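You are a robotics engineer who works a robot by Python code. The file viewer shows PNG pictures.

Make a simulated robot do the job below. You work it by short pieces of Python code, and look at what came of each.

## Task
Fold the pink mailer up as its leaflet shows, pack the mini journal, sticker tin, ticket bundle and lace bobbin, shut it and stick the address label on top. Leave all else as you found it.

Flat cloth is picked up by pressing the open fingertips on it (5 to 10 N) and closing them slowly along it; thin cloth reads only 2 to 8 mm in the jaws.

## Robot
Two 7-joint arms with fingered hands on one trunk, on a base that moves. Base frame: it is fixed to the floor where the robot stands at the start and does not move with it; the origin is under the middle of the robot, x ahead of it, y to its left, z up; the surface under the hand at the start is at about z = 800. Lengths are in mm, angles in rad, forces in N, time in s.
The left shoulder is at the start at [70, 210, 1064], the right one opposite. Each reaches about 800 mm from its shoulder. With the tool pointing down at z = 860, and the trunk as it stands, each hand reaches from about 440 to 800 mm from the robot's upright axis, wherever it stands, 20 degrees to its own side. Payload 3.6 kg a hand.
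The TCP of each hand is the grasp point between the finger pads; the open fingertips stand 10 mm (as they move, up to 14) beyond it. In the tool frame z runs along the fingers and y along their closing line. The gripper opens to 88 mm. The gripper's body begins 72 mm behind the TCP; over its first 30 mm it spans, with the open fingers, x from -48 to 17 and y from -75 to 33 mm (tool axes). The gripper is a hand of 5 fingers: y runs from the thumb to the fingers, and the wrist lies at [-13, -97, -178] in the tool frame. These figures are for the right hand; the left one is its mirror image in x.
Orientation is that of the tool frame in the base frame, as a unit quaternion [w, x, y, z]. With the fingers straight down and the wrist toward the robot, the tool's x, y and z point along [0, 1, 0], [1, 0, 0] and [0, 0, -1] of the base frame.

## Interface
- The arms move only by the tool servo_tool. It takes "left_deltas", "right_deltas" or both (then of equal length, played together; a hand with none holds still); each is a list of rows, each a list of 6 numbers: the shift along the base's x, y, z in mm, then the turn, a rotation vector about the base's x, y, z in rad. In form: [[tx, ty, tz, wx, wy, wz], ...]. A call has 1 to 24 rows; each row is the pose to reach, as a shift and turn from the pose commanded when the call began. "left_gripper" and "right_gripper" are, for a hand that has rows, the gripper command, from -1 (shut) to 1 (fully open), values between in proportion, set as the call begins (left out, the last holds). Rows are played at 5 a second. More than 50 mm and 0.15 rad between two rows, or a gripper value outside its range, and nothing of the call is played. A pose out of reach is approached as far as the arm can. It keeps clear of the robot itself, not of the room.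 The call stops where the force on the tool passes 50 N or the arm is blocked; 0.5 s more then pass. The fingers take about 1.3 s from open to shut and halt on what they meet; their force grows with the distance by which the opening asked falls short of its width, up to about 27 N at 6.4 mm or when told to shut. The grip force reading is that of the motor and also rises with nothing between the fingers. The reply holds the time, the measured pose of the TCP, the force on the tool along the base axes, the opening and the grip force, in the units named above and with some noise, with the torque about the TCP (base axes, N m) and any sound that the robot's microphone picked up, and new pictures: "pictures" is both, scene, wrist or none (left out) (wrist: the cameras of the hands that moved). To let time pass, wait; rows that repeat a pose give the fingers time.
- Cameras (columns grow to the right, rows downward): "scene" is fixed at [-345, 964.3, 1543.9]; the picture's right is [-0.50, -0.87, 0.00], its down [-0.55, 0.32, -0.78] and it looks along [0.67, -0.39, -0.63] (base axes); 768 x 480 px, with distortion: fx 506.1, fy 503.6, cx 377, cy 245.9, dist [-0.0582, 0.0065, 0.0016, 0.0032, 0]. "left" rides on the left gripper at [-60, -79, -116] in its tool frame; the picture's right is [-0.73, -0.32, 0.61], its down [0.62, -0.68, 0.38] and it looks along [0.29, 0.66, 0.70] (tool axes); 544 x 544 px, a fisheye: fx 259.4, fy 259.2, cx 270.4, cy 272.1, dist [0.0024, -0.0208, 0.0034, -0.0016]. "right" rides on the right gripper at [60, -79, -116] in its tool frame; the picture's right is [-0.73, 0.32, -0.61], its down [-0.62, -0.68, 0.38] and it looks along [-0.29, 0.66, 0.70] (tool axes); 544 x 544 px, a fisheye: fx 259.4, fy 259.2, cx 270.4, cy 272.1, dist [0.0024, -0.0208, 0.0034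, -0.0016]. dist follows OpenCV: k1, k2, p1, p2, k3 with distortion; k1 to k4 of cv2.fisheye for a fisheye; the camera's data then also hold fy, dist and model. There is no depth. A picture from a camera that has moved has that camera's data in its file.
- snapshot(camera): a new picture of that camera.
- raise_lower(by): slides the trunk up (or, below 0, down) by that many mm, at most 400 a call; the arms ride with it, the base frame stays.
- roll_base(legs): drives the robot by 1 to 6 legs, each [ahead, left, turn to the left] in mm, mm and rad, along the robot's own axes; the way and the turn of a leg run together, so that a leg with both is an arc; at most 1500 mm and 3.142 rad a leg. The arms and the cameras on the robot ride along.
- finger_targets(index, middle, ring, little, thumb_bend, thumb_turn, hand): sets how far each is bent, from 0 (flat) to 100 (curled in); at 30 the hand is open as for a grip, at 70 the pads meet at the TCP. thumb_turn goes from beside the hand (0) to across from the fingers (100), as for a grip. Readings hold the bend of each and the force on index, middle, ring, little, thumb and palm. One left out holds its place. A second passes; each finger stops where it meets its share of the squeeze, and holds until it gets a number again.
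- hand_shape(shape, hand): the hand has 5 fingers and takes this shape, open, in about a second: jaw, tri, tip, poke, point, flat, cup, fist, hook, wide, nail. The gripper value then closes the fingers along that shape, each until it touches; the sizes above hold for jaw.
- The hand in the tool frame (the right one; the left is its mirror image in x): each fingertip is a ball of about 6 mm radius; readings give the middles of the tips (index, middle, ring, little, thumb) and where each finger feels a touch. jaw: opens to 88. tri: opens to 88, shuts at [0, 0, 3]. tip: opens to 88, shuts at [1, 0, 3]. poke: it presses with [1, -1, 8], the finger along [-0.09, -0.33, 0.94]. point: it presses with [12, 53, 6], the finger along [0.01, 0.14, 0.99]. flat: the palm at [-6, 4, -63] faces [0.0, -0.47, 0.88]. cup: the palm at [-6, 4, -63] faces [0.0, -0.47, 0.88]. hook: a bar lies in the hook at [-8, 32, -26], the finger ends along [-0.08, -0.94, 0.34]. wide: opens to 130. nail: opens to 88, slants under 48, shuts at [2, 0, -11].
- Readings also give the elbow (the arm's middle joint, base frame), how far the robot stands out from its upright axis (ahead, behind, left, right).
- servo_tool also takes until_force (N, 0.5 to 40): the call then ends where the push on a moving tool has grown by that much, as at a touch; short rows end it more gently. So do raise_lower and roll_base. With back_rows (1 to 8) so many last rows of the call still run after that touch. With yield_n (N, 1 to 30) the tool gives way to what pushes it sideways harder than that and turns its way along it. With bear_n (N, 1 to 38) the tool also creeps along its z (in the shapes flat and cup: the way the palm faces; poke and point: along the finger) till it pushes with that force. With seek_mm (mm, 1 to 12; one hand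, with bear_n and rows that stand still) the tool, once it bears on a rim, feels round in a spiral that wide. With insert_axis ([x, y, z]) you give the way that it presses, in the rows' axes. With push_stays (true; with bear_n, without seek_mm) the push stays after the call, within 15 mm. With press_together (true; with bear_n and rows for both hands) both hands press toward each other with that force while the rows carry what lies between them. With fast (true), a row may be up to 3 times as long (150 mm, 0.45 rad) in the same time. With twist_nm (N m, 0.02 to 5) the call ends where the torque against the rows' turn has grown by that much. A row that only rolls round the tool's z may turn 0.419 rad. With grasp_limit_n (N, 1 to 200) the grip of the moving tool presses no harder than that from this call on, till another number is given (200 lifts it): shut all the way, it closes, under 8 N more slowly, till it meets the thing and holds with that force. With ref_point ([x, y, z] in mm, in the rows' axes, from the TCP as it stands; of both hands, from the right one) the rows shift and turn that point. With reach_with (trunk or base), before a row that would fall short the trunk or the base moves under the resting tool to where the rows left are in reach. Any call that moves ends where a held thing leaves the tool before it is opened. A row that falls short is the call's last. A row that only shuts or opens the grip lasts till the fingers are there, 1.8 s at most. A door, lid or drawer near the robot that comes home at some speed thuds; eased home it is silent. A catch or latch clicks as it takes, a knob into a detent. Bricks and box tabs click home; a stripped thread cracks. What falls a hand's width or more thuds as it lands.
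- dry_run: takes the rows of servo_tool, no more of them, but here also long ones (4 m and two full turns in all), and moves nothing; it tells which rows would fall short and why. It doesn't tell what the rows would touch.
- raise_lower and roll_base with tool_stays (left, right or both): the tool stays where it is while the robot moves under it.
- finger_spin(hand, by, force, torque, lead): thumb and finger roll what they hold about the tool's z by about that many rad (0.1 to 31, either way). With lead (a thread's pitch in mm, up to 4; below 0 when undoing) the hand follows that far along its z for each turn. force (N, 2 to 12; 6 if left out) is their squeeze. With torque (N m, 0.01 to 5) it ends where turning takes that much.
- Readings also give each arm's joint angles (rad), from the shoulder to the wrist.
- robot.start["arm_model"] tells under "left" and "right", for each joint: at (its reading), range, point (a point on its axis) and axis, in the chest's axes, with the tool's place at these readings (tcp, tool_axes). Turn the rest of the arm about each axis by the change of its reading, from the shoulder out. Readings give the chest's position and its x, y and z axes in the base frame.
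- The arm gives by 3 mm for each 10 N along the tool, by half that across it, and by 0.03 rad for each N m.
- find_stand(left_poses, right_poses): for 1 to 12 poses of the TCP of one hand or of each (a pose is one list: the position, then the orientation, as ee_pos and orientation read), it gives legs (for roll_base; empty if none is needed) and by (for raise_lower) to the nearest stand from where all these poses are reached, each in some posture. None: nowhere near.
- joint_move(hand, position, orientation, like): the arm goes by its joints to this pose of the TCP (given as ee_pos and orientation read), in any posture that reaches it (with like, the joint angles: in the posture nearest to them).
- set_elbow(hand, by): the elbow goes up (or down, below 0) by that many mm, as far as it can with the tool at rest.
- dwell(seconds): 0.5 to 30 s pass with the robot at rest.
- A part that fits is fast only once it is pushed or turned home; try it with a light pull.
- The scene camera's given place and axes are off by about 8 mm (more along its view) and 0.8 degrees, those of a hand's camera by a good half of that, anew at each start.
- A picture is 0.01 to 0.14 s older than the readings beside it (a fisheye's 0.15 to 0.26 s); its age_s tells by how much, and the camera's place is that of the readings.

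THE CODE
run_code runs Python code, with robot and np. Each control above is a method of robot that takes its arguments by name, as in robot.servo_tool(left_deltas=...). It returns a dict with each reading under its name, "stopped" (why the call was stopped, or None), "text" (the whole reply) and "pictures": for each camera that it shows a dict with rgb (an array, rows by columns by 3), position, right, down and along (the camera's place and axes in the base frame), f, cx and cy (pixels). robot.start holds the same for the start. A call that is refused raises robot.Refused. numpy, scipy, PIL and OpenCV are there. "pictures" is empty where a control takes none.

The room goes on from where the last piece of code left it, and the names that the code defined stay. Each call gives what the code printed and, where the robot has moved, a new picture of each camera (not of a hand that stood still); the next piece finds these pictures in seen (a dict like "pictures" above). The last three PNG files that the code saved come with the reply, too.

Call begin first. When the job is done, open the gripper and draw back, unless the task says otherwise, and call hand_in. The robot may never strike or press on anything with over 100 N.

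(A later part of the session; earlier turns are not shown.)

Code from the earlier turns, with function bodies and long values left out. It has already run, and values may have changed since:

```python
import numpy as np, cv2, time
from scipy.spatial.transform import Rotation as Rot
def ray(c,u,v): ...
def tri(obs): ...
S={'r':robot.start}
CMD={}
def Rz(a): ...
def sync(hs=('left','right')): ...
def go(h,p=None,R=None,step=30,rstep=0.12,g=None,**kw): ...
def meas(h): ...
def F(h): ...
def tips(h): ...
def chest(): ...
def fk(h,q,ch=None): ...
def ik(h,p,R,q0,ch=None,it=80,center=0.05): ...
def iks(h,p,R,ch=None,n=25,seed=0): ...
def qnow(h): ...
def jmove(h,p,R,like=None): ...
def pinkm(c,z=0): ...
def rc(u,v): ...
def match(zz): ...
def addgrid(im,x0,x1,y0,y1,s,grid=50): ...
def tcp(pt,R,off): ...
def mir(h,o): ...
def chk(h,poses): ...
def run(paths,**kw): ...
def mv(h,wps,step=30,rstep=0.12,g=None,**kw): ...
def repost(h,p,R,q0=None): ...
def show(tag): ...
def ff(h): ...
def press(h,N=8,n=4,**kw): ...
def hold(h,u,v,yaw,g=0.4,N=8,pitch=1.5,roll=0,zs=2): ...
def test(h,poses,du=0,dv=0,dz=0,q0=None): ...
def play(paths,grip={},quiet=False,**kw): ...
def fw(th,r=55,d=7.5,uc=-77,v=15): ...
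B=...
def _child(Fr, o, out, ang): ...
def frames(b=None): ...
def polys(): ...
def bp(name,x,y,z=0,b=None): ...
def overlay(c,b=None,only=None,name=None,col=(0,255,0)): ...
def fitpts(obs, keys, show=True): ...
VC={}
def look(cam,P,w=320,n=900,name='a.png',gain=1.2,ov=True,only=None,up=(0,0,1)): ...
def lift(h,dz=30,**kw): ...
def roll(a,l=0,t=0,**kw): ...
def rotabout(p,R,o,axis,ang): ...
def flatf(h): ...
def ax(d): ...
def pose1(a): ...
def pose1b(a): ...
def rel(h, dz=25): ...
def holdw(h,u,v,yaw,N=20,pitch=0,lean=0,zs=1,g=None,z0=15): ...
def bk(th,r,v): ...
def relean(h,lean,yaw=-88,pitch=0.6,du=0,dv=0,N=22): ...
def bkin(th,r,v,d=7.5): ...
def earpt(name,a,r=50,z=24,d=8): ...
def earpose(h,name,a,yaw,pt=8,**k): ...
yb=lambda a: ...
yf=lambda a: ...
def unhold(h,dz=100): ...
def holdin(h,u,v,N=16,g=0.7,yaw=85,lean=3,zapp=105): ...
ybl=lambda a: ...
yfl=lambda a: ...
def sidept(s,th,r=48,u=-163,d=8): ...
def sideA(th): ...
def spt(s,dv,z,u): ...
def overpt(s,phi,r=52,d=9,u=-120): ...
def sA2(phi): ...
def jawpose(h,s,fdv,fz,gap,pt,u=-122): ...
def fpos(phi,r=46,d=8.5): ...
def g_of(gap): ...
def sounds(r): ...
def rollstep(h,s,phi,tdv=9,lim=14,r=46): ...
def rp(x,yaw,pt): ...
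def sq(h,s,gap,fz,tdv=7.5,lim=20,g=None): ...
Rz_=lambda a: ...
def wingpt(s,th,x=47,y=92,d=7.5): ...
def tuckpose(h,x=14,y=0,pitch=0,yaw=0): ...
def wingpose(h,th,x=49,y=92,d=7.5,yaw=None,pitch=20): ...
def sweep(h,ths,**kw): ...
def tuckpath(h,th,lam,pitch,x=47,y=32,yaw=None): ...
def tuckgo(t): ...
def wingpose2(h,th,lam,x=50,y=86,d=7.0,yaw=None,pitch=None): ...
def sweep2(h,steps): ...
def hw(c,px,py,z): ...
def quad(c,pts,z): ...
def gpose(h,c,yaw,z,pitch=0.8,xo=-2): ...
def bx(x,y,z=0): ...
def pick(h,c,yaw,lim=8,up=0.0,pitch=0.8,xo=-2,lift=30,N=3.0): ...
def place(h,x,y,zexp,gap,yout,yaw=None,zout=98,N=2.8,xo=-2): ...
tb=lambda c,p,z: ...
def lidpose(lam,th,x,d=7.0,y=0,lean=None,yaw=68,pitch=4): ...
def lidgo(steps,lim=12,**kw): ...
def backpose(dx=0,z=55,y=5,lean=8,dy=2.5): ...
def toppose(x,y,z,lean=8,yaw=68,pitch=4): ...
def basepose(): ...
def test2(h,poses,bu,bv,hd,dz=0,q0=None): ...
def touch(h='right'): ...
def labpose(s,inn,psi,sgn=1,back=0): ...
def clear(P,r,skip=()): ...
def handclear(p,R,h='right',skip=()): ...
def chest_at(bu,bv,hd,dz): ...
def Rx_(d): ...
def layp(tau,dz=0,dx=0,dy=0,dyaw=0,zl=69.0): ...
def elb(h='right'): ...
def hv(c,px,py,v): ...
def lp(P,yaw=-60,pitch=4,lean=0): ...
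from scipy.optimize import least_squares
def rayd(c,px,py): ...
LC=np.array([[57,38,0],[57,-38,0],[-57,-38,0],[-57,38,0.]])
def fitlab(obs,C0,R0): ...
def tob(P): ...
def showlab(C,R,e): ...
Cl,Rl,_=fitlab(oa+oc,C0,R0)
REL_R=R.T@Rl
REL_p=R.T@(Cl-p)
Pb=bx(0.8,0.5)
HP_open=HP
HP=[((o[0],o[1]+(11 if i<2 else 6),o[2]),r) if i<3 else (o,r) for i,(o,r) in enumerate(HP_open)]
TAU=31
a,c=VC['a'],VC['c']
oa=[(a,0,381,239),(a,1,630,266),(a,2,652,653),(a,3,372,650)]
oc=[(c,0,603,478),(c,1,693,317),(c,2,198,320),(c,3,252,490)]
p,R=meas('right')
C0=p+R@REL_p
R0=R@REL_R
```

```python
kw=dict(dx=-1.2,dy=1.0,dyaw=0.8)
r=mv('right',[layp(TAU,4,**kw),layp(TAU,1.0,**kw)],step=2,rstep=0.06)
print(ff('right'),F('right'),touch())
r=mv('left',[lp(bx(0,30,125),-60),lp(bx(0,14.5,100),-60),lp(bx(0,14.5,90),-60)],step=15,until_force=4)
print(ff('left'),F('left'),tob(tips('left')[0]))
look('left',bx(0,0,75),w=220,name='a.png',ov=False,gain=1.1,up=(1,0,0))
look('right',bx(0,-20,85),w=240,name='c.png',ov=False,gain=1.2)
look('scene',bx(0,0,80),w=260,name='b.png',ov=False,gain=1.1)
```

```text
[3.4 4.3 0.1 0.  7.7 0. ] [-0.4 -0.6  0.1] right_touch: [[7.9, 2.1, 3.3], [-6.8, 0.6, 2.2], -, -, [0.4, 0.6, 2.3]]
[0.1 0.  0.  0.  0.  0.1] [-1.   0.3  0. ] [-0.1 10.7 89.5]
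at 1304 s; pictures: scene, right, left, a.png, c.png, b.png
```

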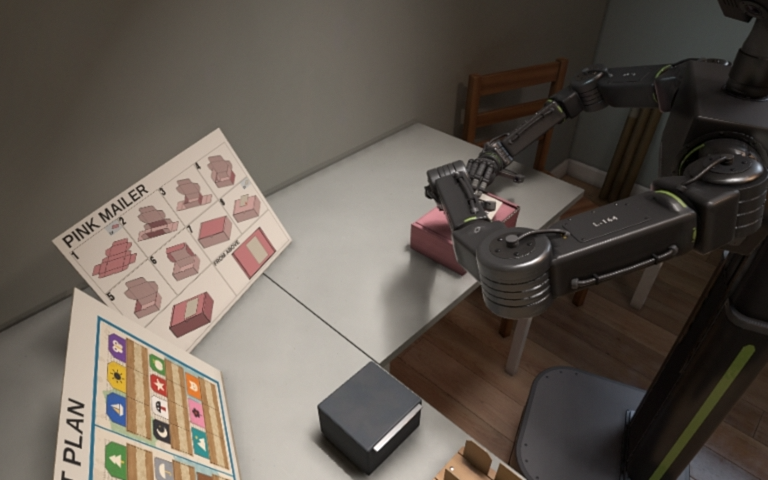

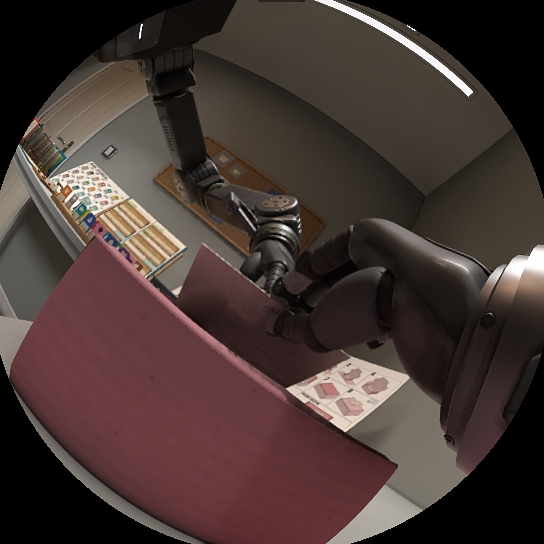

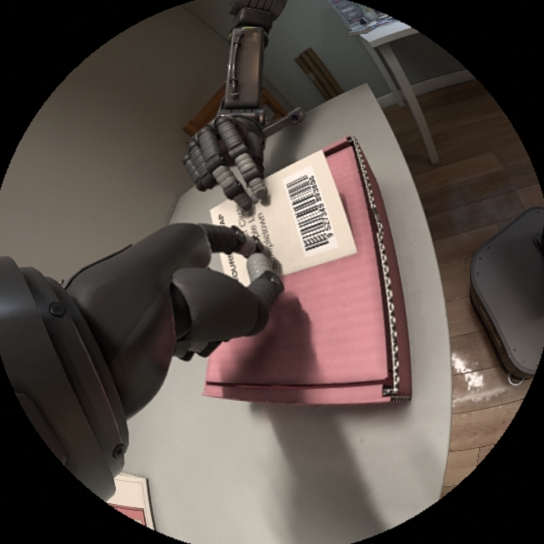

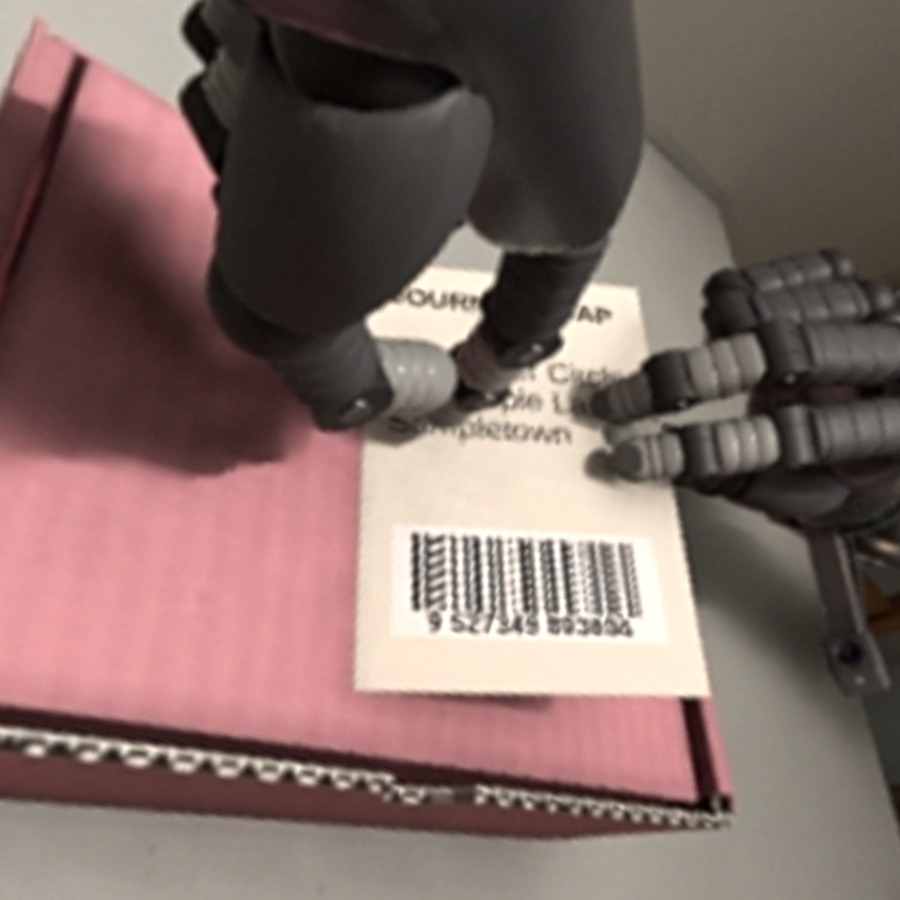

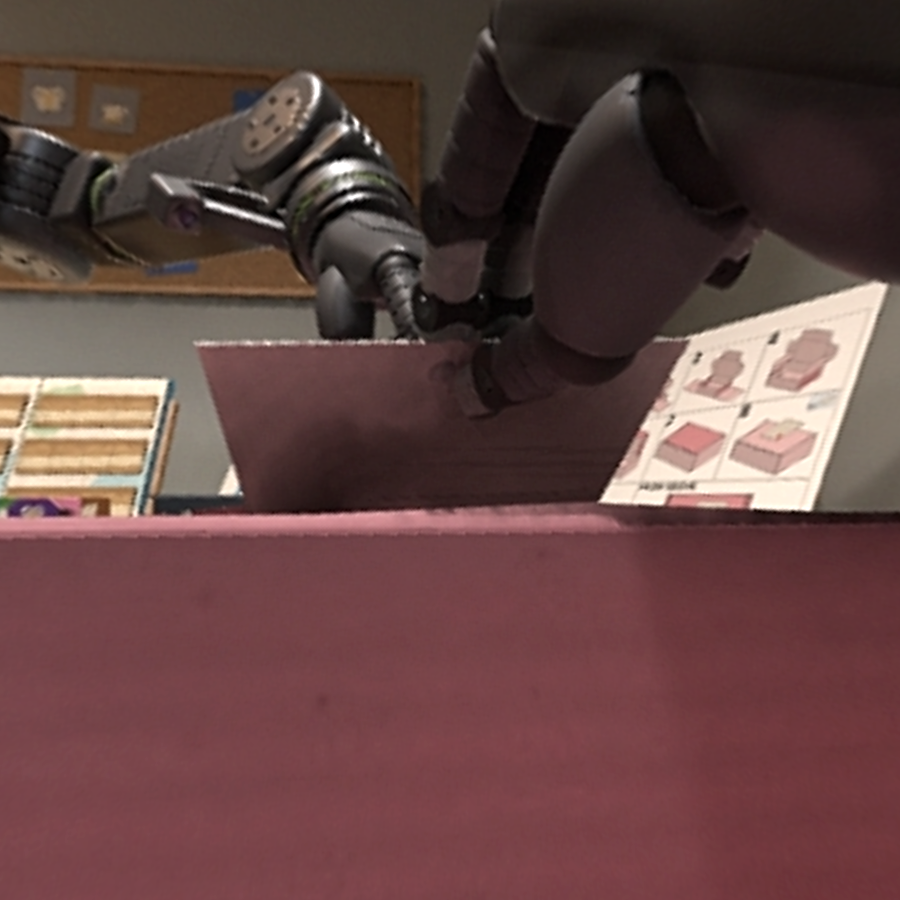

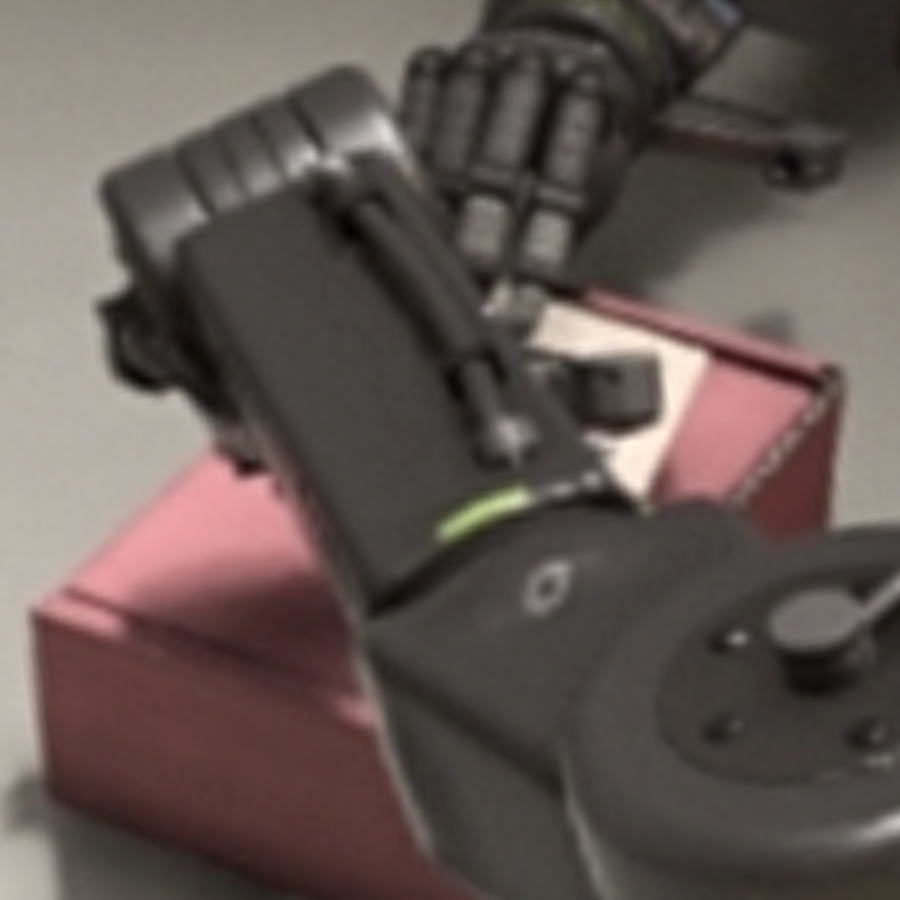

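```python
a=VC['a']
print([tob(hw(a,*k,z)).round(1).tolist() for k,z in [((355,688),67),((362,440),69),((37,18),70),((735,808),70),((87,58),71),((700,800),66)]])
mv('right',[layp(TAU,0.0,**kw)],step=2)
p,R=CMD['left']; d=bx(0,13.5,86)-tips('left')[0]
go('left',p+d,R,step=4); print(tob(tips('left')[0]),ff('left'))
for i in range(8):
    p,R=CMD['left']; go('left',p+[0,0,-1.5],R,step=4)
    print(tob(tips('left')[0]),ff('left')[0],ff('right')[[0,1,4]])
    if ff('left')[0]>0.7: break
r=press('left',2.0,4,insert_axis=[0,0,-1])
print(tob(tips('left')[0]),ff('left'),F('left'),ff('right'),F('right'))
look('left',bx(0,0,75),w=220,name='a.png',ov=False,gain=1.1,up=(1,0,0))
look('right',bx(0,-20,85),w=240,name='c.png',ov=False,gain=1.2)
```

```text
[[-59.5, 20.5, 67.0], [-2.9, 21.9, 69.0], [68.6, 110.6, 70.0], [-73.3, -106.8, 70.0], [64.4, 99.5, 71.0], [-71.5, -96.4, 66.0]]
[ 0.6 15.2 86.2] [0.1 0.  0.  0.  0.1 0.1]
[ 0.8 13.9 85.7] 0.0 [3.4 4.2 7.7]
[ 0.7 14.6 83.2] 0.0 [3.6 4.2 7.7]
[-0.1 13.1 82.1] 0.0 [3.4 4.2 7.6]
[ 1.1 17.3 79.5] 0.0 [3.7 4.1 7.7]
[ 1.3 16.8 78.3] 3.1 [3.5 3.9 7.9]
[-0.  15.9 79.2] [2.4 0.  0.1 0.1 0.  0. ] [0.3 2.6 2.7] [3.4 4.1 0.1 0.  8.  0.1] [-0.5 -1.6  0.3]
at 1311 s; pictures: scene, left, a.png, c.png
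```

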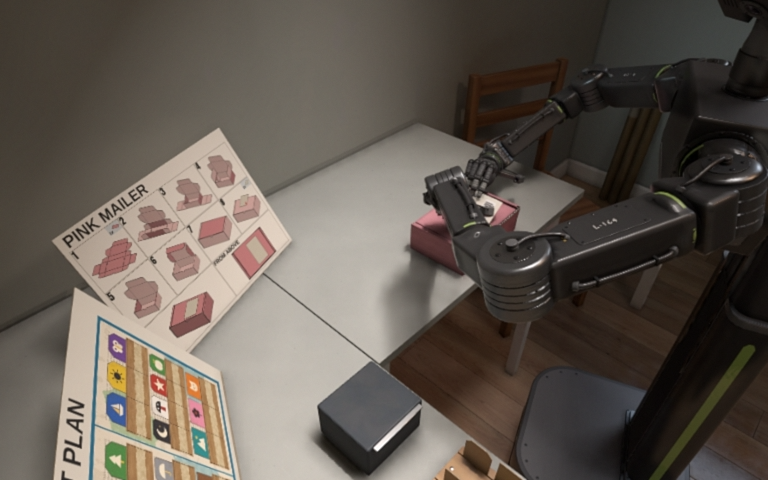

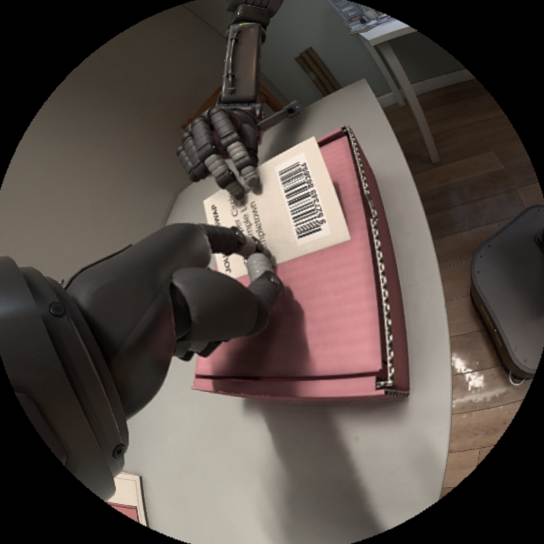

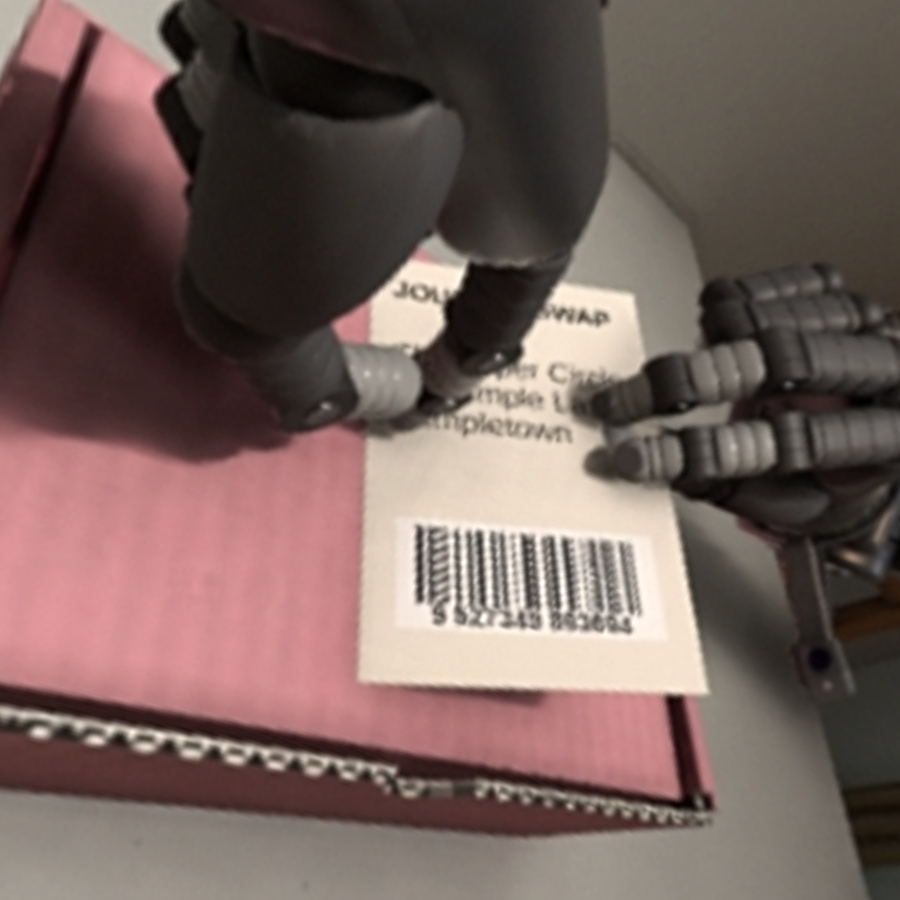

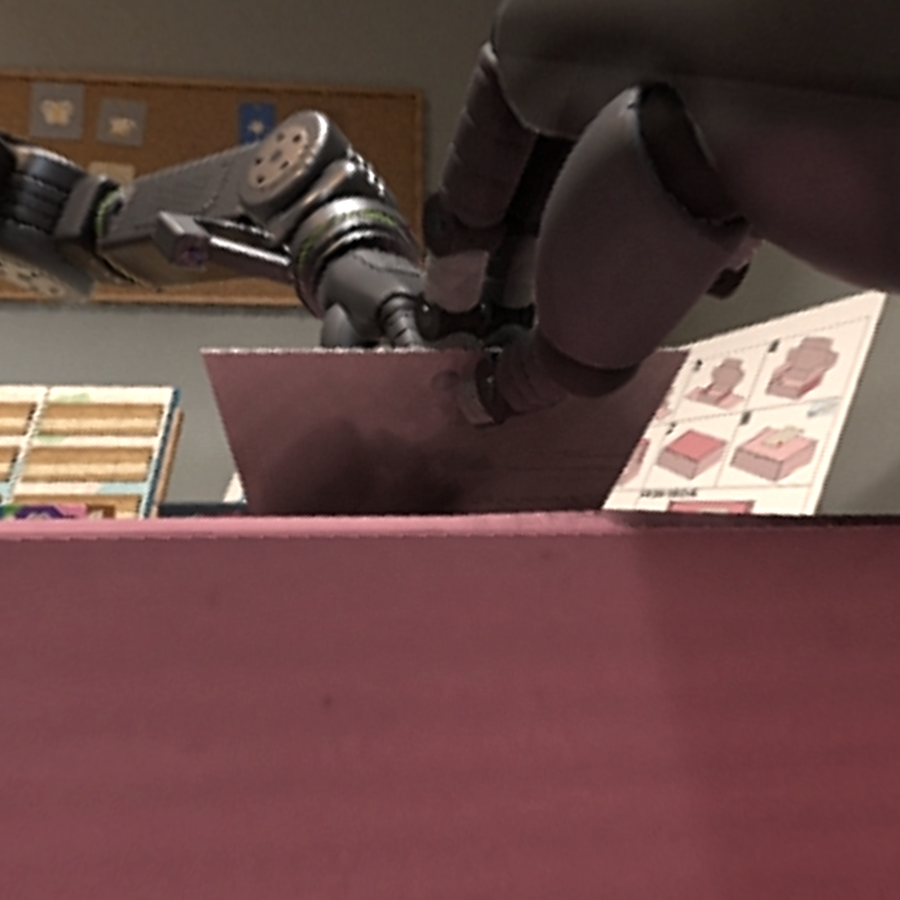

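```python
sync(['right']); p,R=CMD['right']
r=play({'right':[(p+R[:,1]*2,R)]*4},grip={'right':g_of(14)},grasp_limit_n=200)
sync(['right'])
print(ff('right'),F('right'),[tob(t).round(1).tolist() for t in tips('right')[[0,1,4]]],touch())
print(tob(tips('left')[0]),ff('left'),F('left'))
look('left',bx(0,0,75),w=220,name='a.png',ov=False,gain=1.1,up=(1,0,0))
look('right',bx(0,-20,85),w=240,name='c.png',ov=False,gain=1.2)
```

```text
[0.  0.  0.1 0.  0.1 0. ] [ 0.1 -0.   1.2] [[-6.1, -31.5, 115.7], [10.1, -27.4, 116.5], [7.6, -41.1, 92.8]] None
[ 1.  15.3 78.8] [0.4 0.  0.1 0.  0.  0. ] [ 0.   0.4 -0.1]
at 1312 s; pictures: scene, right, left, a.png, c.png
```

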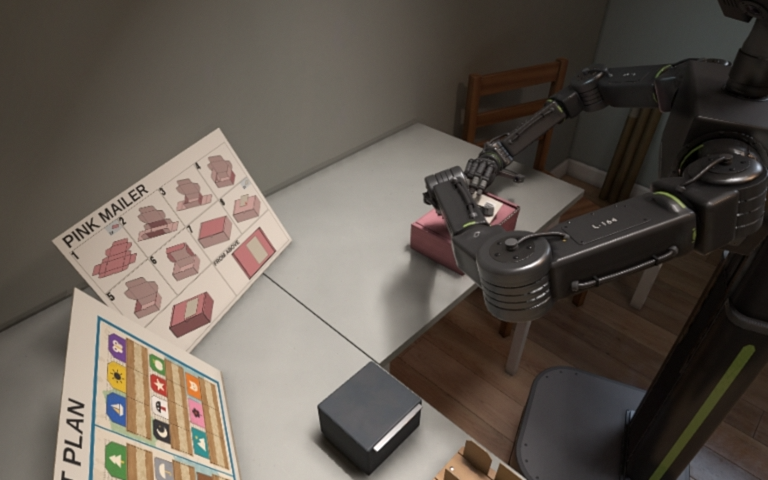

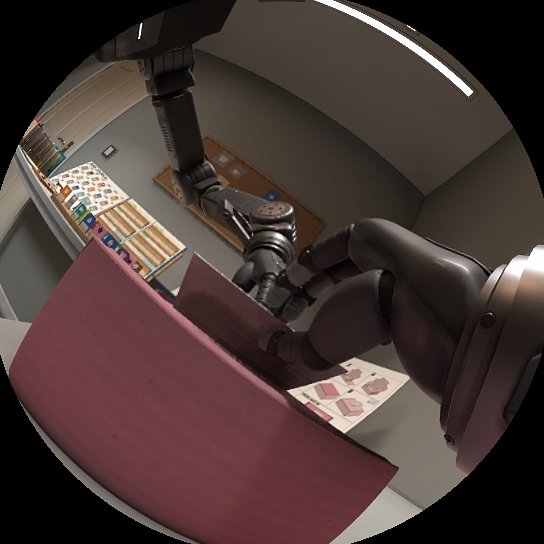

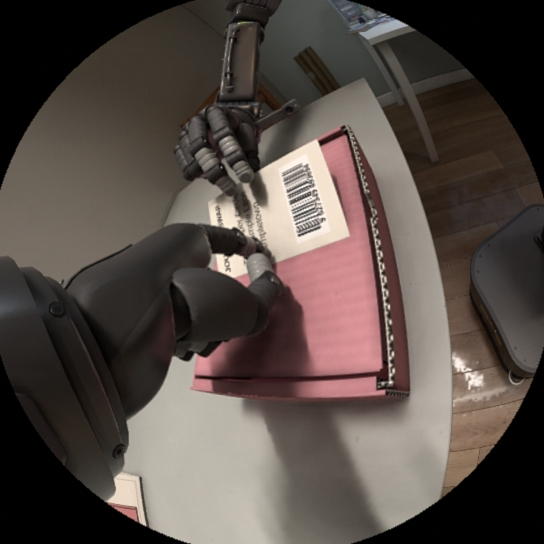

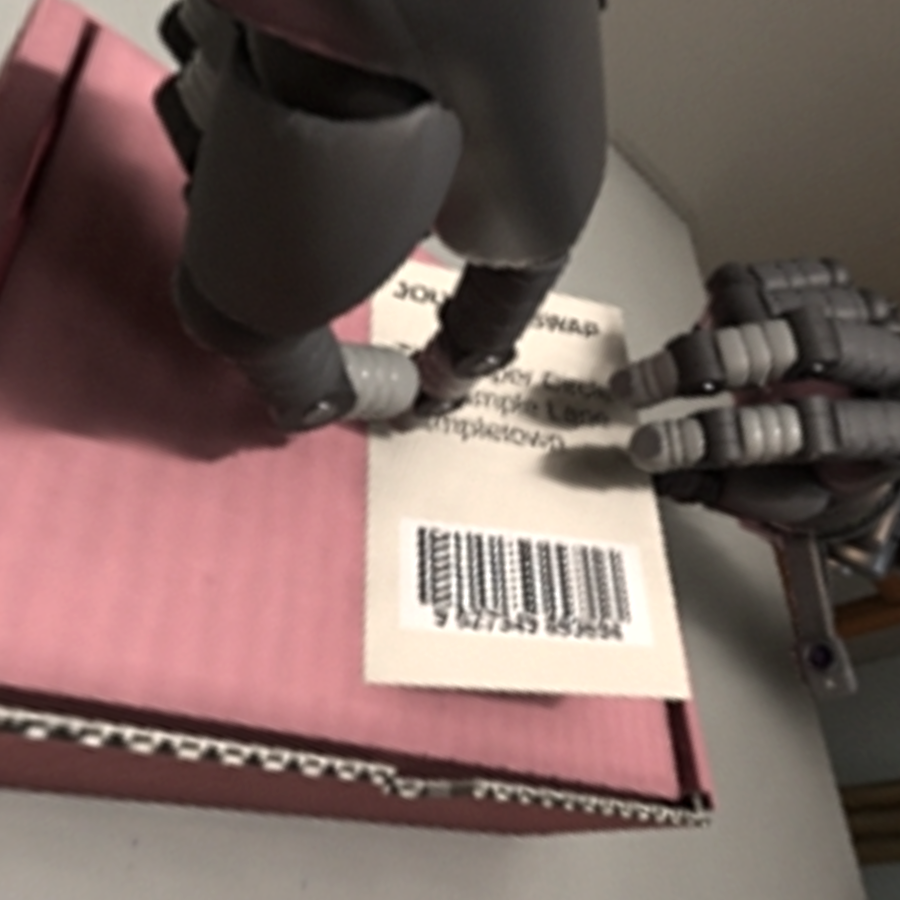

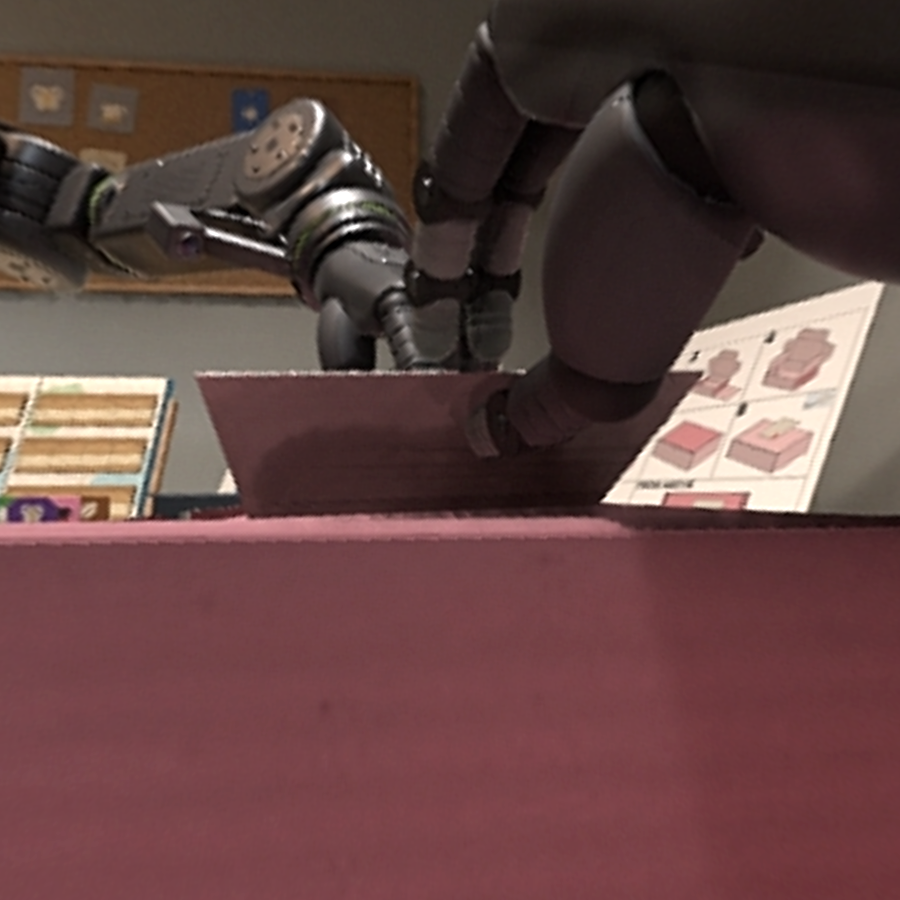

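```python
p0,R0h=meas('right'); TH_OFF=np.array(S['r']['right_fingertips'][4])
def thumbp(y,z,ang,x=7.6):
    R=Rz(B['yaw'])@Rx_(-ang)@Rz(-B['yaw'])@R0h; return (tcp(bx(x,y,z),R,TH_OFF),R)
for y,z,ang in [(-43,88,4),(-45.5,83,8),(-48,79,12)]:
    press('left',1.5,4,insert_axis=[0,0,-1])
    r=mv('right',[thumbp(y,z,ang)],step=3,rstep=0.04)
    print(tob(tips('right')[4]),ff('right'),F('right'),'|',tob(tips('left')[0]),ff('left')[0])
    if ff('right').max()>2: break
press('left',2.0,5,insert_axis=[0,0,-1]); print(tob(tips('left')[0]),ff('left')[0],ff('right'))
look('left',bx(0,0,75),w=220,name='a.png',ov=False,gain=1.1,up=(1,0,0))
look('right',bx(0,-20,85),w=240,name='c.png',ov=False,gain=1.2)
```

```text
[  6.9 -43.   87.4] [0.  0.  0.1 0.  0.1 0. ] [-0.1  0.3 -0.4] | [ 0.2 15.7 77.4] 0.2
[  6.9 -46.5  81.3] [0.1 0.  0.  0.  0.  0. ] [-0.3  0.3  0.6] | [ 0.3 16.4 75.5] 0.1
[  6.8 -47.8  78.5] [0.  0.  0.1 0.  0.  0. ] [ 0.1 -0.1  0.3] | [ 1.8 16.2 75. ] 1.4
[ 1.3 17.4 73.9] 1.6 [0.  0.  0.  0.1 0.1 0. ]
at 1320 s; pictures: scene, right, left, a.png, c.png
```

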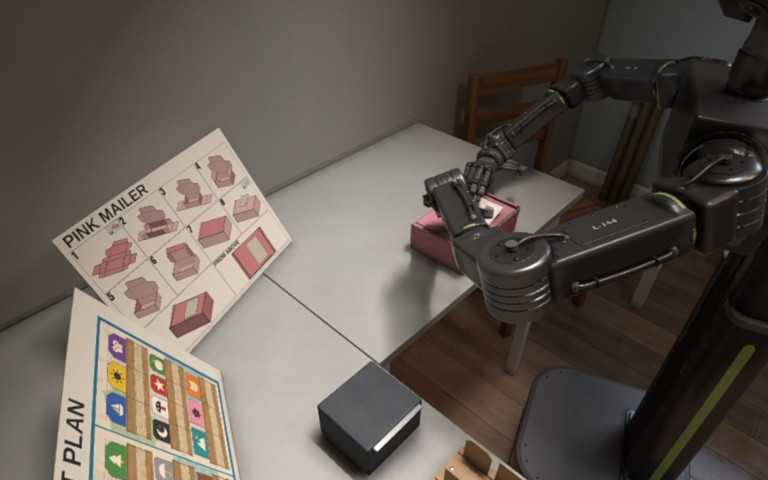

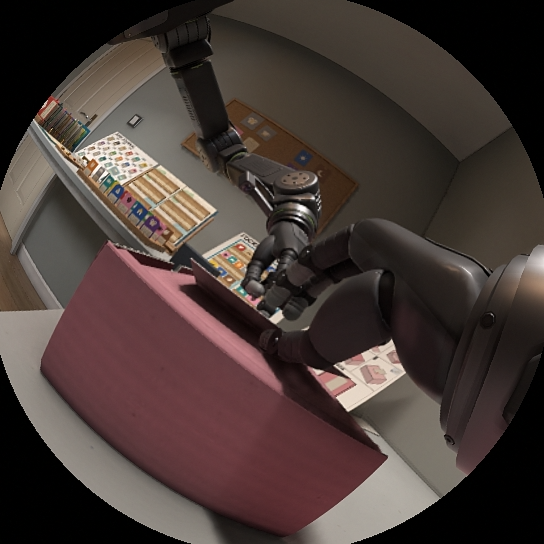

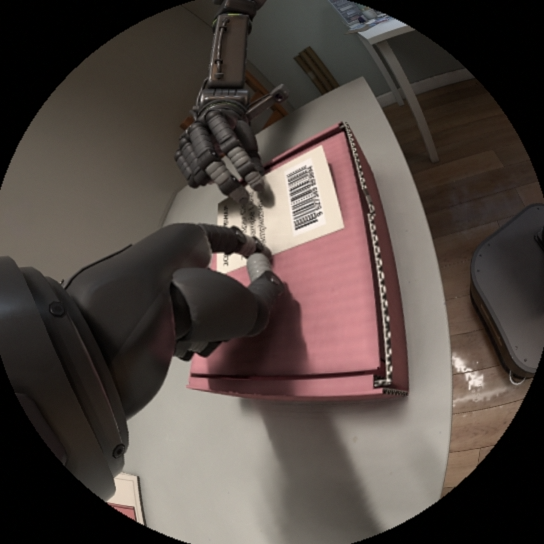

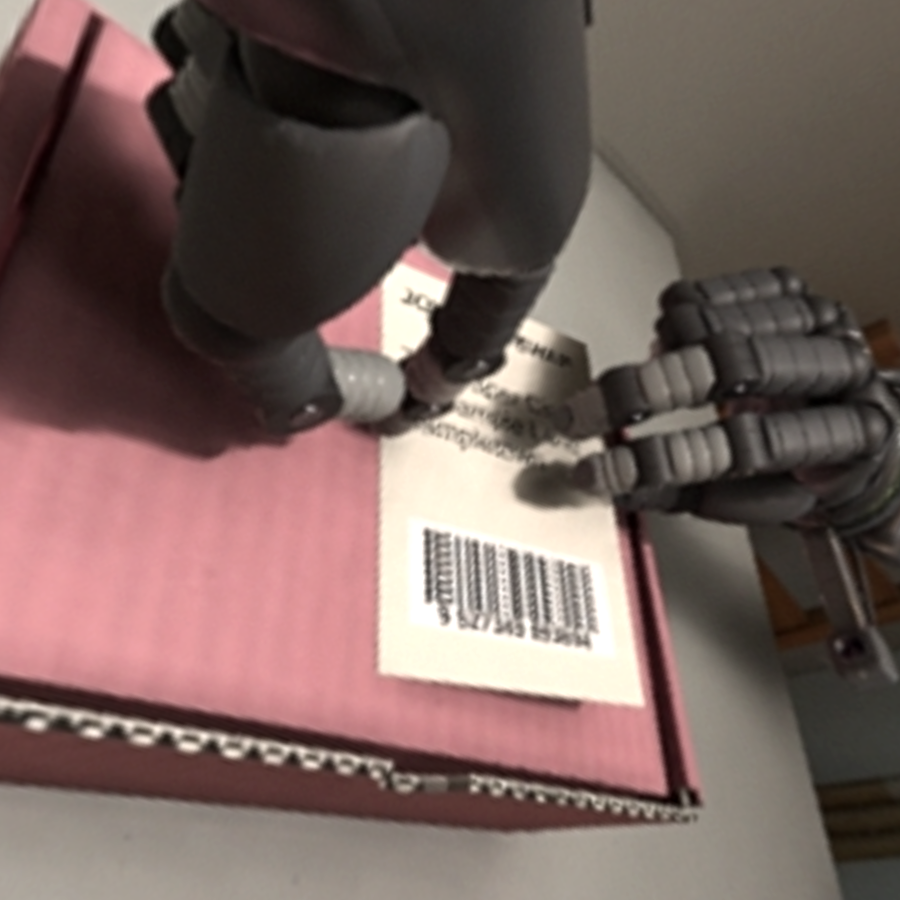

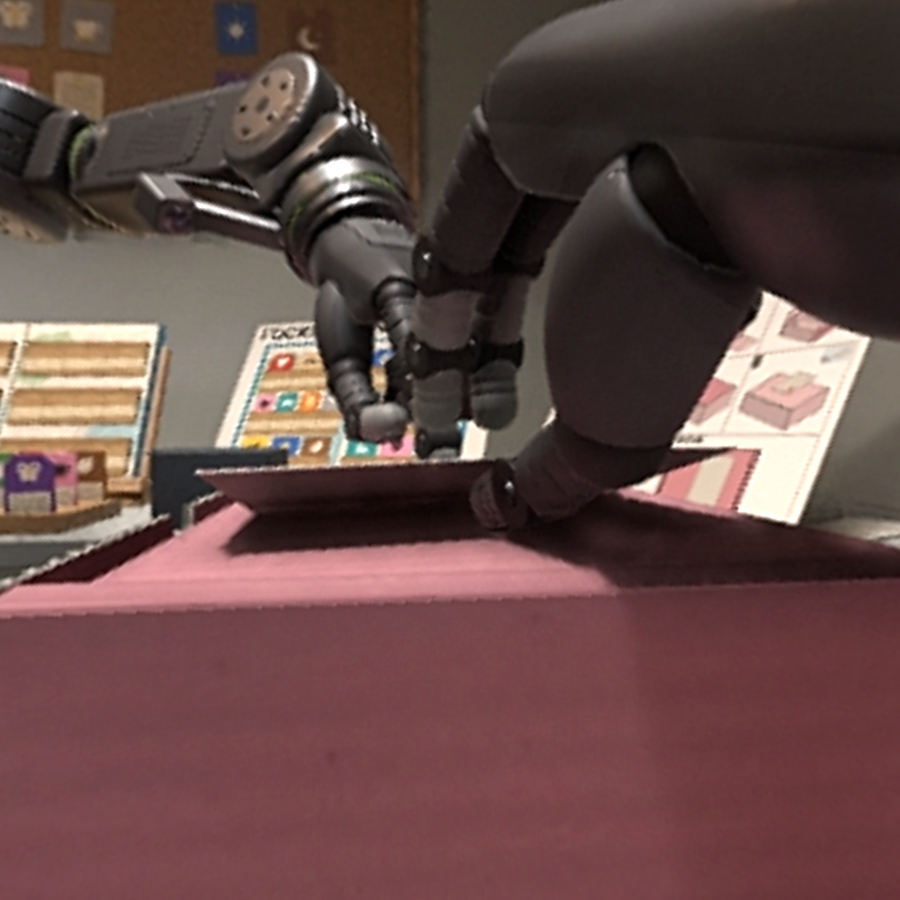

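```python
a,c=VC['a'],VC['c']
print([tob(hw(a,*k,z)).round(1).tolist() for k,z in [((380,674),67),((381,440),69),((384,285),70.5),((701,803),70),((666,793),66),((99,24),71),((45,0),70)]])
oa=[(a,1,584,340),(a,2,644,705),(a,3,380,674)]; oc=[(c,1,738,449),(c,2,196,471),(c,3,253,514)]
C0=bx(0,-19,78); R0=Rz(B['yaw'])@Rx_(-14)
showlab(*fitlab(oa+oc,C0,R0)); showlab(*fitlab(oa,C0,R0))
print(touch('left'),tob(tips('left')[0]))
```

```text
[[-55.9, 14.3, 67.0], [-2.1, 17.0, 69.0], [45.8, 18.4, 70.5], [-70.5, -105.5, 70.0], [-68.4, -93.8, 66.0], [64.7, 100.4, 71.0], [61.7, 110.6, 70.0]]
err 2.1 corners [[57.6, 18.4, 68.4], [60.7, -55.6, 85.8], [-53.2, -61.0, 82.2], [-56.2, 12.9, 64.9]] ypr [  5.3  -1.8 -13.2]
err 0.0 corners [[57.5, 20.4, 70.8], [60.5, -54.0, 86.0], [-53.3, -59.2, 83.2], [-56.3, 15.2, 68.0]] ypr [  5.2  -1.4 -11.5]
left_touch: [[-14.8, 56.8, 4.0], -, -, -, -] [ 1.3 17.4 73.9]
at 1320 s; pictures: none, as the robot has not moved
```

```python
rel('left',14)
r=mv('right',[thumbp(-44,79,12,x=4.5)],step=1.5,rstep=0.04)
print(tob(tips('right')[4]),ff('right'),tob(tips('left')[0]))
look('left',bx(0,0,75),w=220,name='a.png',ov=False,gain=1.0,up=(1,0,0))
look('right',bx(0,-20,85),w=240,name='c.png',ov=False,gain=1.2)
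```

```text
[  4.3 -45.4  78.8] [0.  0.  0.  0.1 0.  0.1] [ 2.1 16.3 87.9]
at 1322 s; pictures: scene, right, left, a.png, c.png
```

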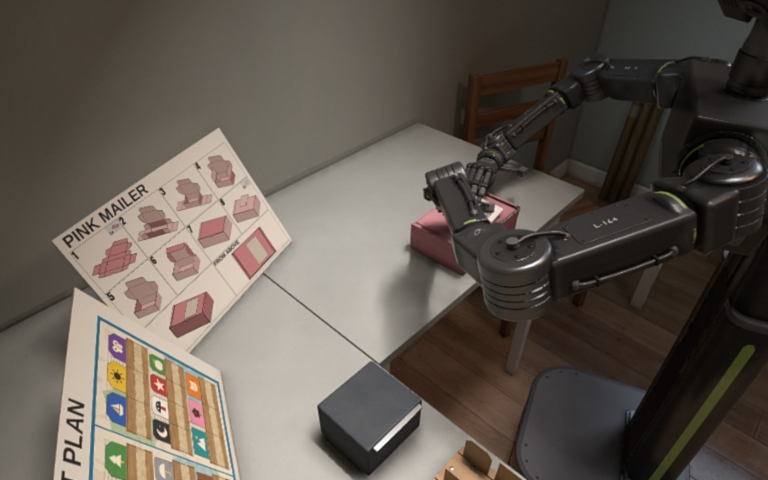

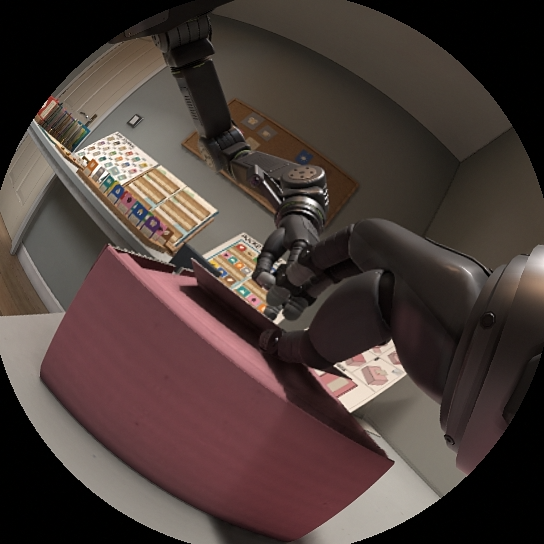

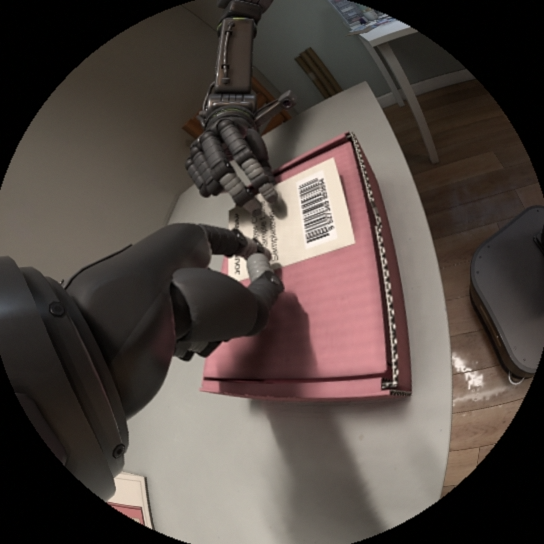

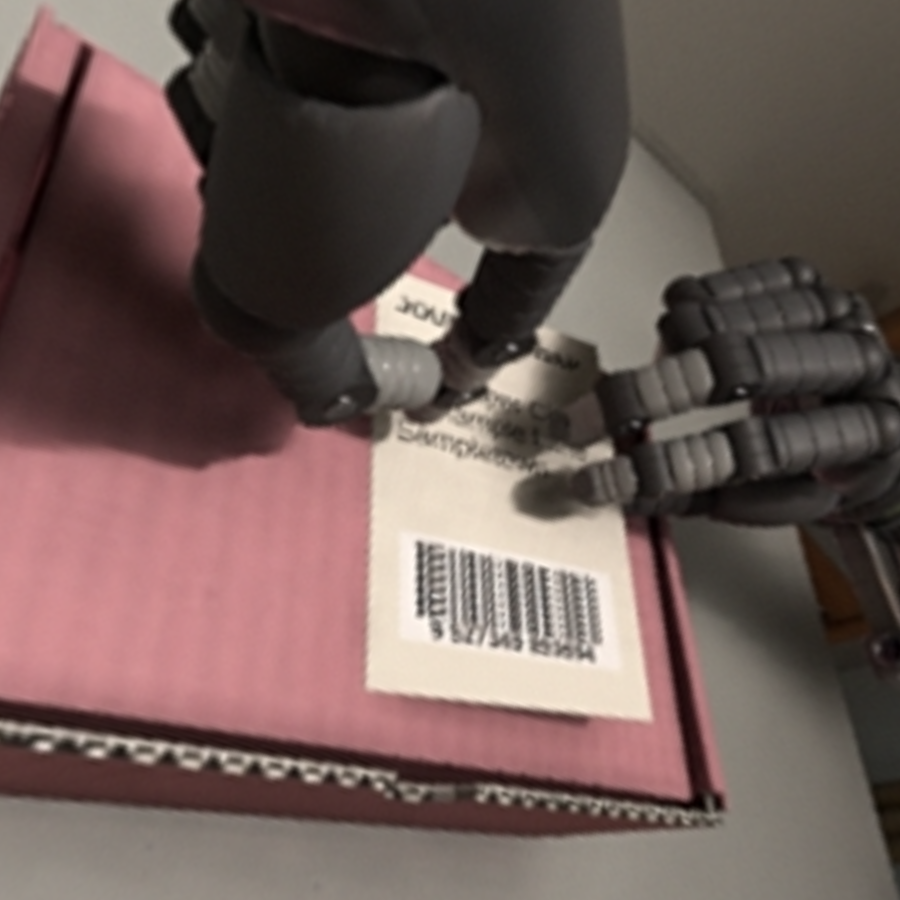

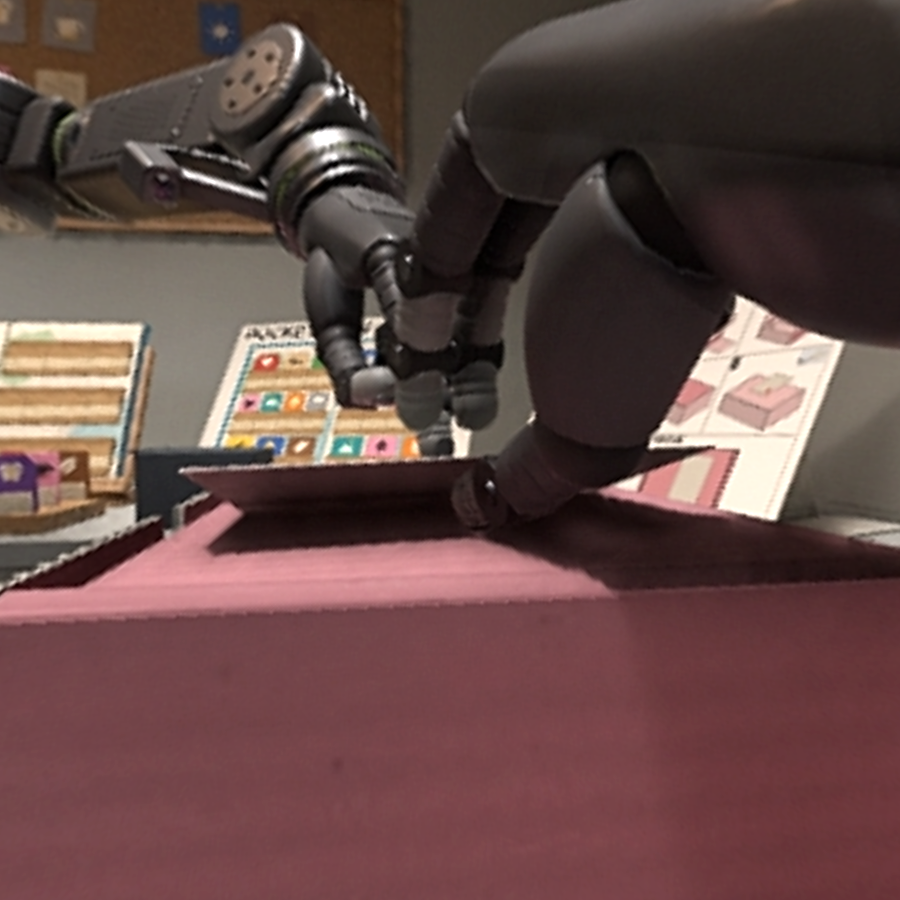

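```python
a,c=VC['a'],VC['c']
print('edge',[tob(hw(a,*k,z)).round(1).tolist() for k,z in [((366,689),67),((371,450),69),((376,298),70.5)]])
print('box',[tob(hw(a,*k,z)).round(1).tolist() for k,z in [((725,808),70),((688,795),66),((91,46),71),((44,6),70),((0,697),66)]])
oa=[(a,1,597,347),(a,2,653,720),(a,3,366,689)]; oc=[(c,1,716,447),(c,2,181,470),(c,3,243,513)]
showlab(*fitlab(oa+oc,C0,R0)); showlab(*fitlab(oa,C0,R0))
```

```text
edge [[-59.3, 17.9, 67.0], [-4.9, 19.5, 69.0], [40.5, 20.0, 70.5]]
box [[-73.3, -105.9, 70.0], [-70.3, -94.6, 66.0], [65.8, 99.6, 71.0], [70.3, 110.1, 70.0], [-70.5, 83.4, 66.0]]
err 0.7 corners [[55.1, 17.5, 67.9], [55.2, -56.4, 85.9], [-58.8, -57.4, 82.6], [-58.9, 16.5, 64.7]] ypr [  3.1  -1.6 -13.7]
err 0.0 corners [[55.5, 16.9, 66.7], [55.7, -56.9, 84.7], [-58.3, -57.7, 82.7], [-58.5, 16.1, 64.6]] ypr [  3.   -1.  -13.8]
at 1322 s; pictures: none, as the robot has not moved
```

```python
r=mv('right',[thumbp(-41,79,12,x=4.8)],step=1.5,rstep=0.04)
p,R=CMD['left']; d=bx(0,7,84)-tips('left')[0]
go('left',p+d,R,step=4); print(tob(tips('left')[0]),ff('left')[0])
for i in range(8):
    p,R=CMD['left']; go('left',p+[0,0,-1.5],R,step=4)
    print(tob(tips('left')[0]),ff('left')[0],ff('right')[[0,1,4]])
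    if ff('left')[0]>0.8: break
press('left',2.0,4,insert_axis=[0,0,-1]); print(tob(tips('left')[0]),ff('left')[0],ff('right'))
for y in [-48,-55,-62,-72]:
    r=mv('right',[thumbp(y,78.5,12,x=4.8)],step=3,rstep=0.04)
    press('left',2.0,3,insert_axis=[0,0,-1])
    print(tob(tips('right')[4]),ff('right')[4],'|',tob(tips('left')[0]),ff('left')[0]); sounds() if False else None
look('left',bx(0,0,75),w=220,name='a.png',ov=False,gain=1.0,up=(1,0,0))
look('right',bx(0,-20,85),w=240,name='c.png',ov=False,gain=1.2)
```

```text
[ 0.5  7.5 83.1] 0.0
[-0.6  6.9 83.2] 0.0 [0.  0.  0.1]
[ 0.6  5.  81.3] 0.0 [0. 0. 0.]
[-0.6  7.  80. ] 0.1 [0.  0.  0.1]
[-0.6  6.6 79.5] 0.9 [0.  0.1 0.3]
[-1.1  7.2 78.4] 1.7 [0.  0.  0.1 0.  0.5 0.1]
[  3.  -48.9  75.8] 0.5 | [-1.2  6.9 77.4] 1.6
[  4.3 -53.6  79.7] 0.5 | [-1.6  6.3 76.7] 2.1
[  5.4 -60.9  79. ] 0.1 | [-1.8  6.  75.3] 0.5
[  4.5 -69.3  79.7] 0.0 | [-0.7  6.8 73.7] 1.6
at 1336 s; pictures: scene, right, left, a.png, c.png
```

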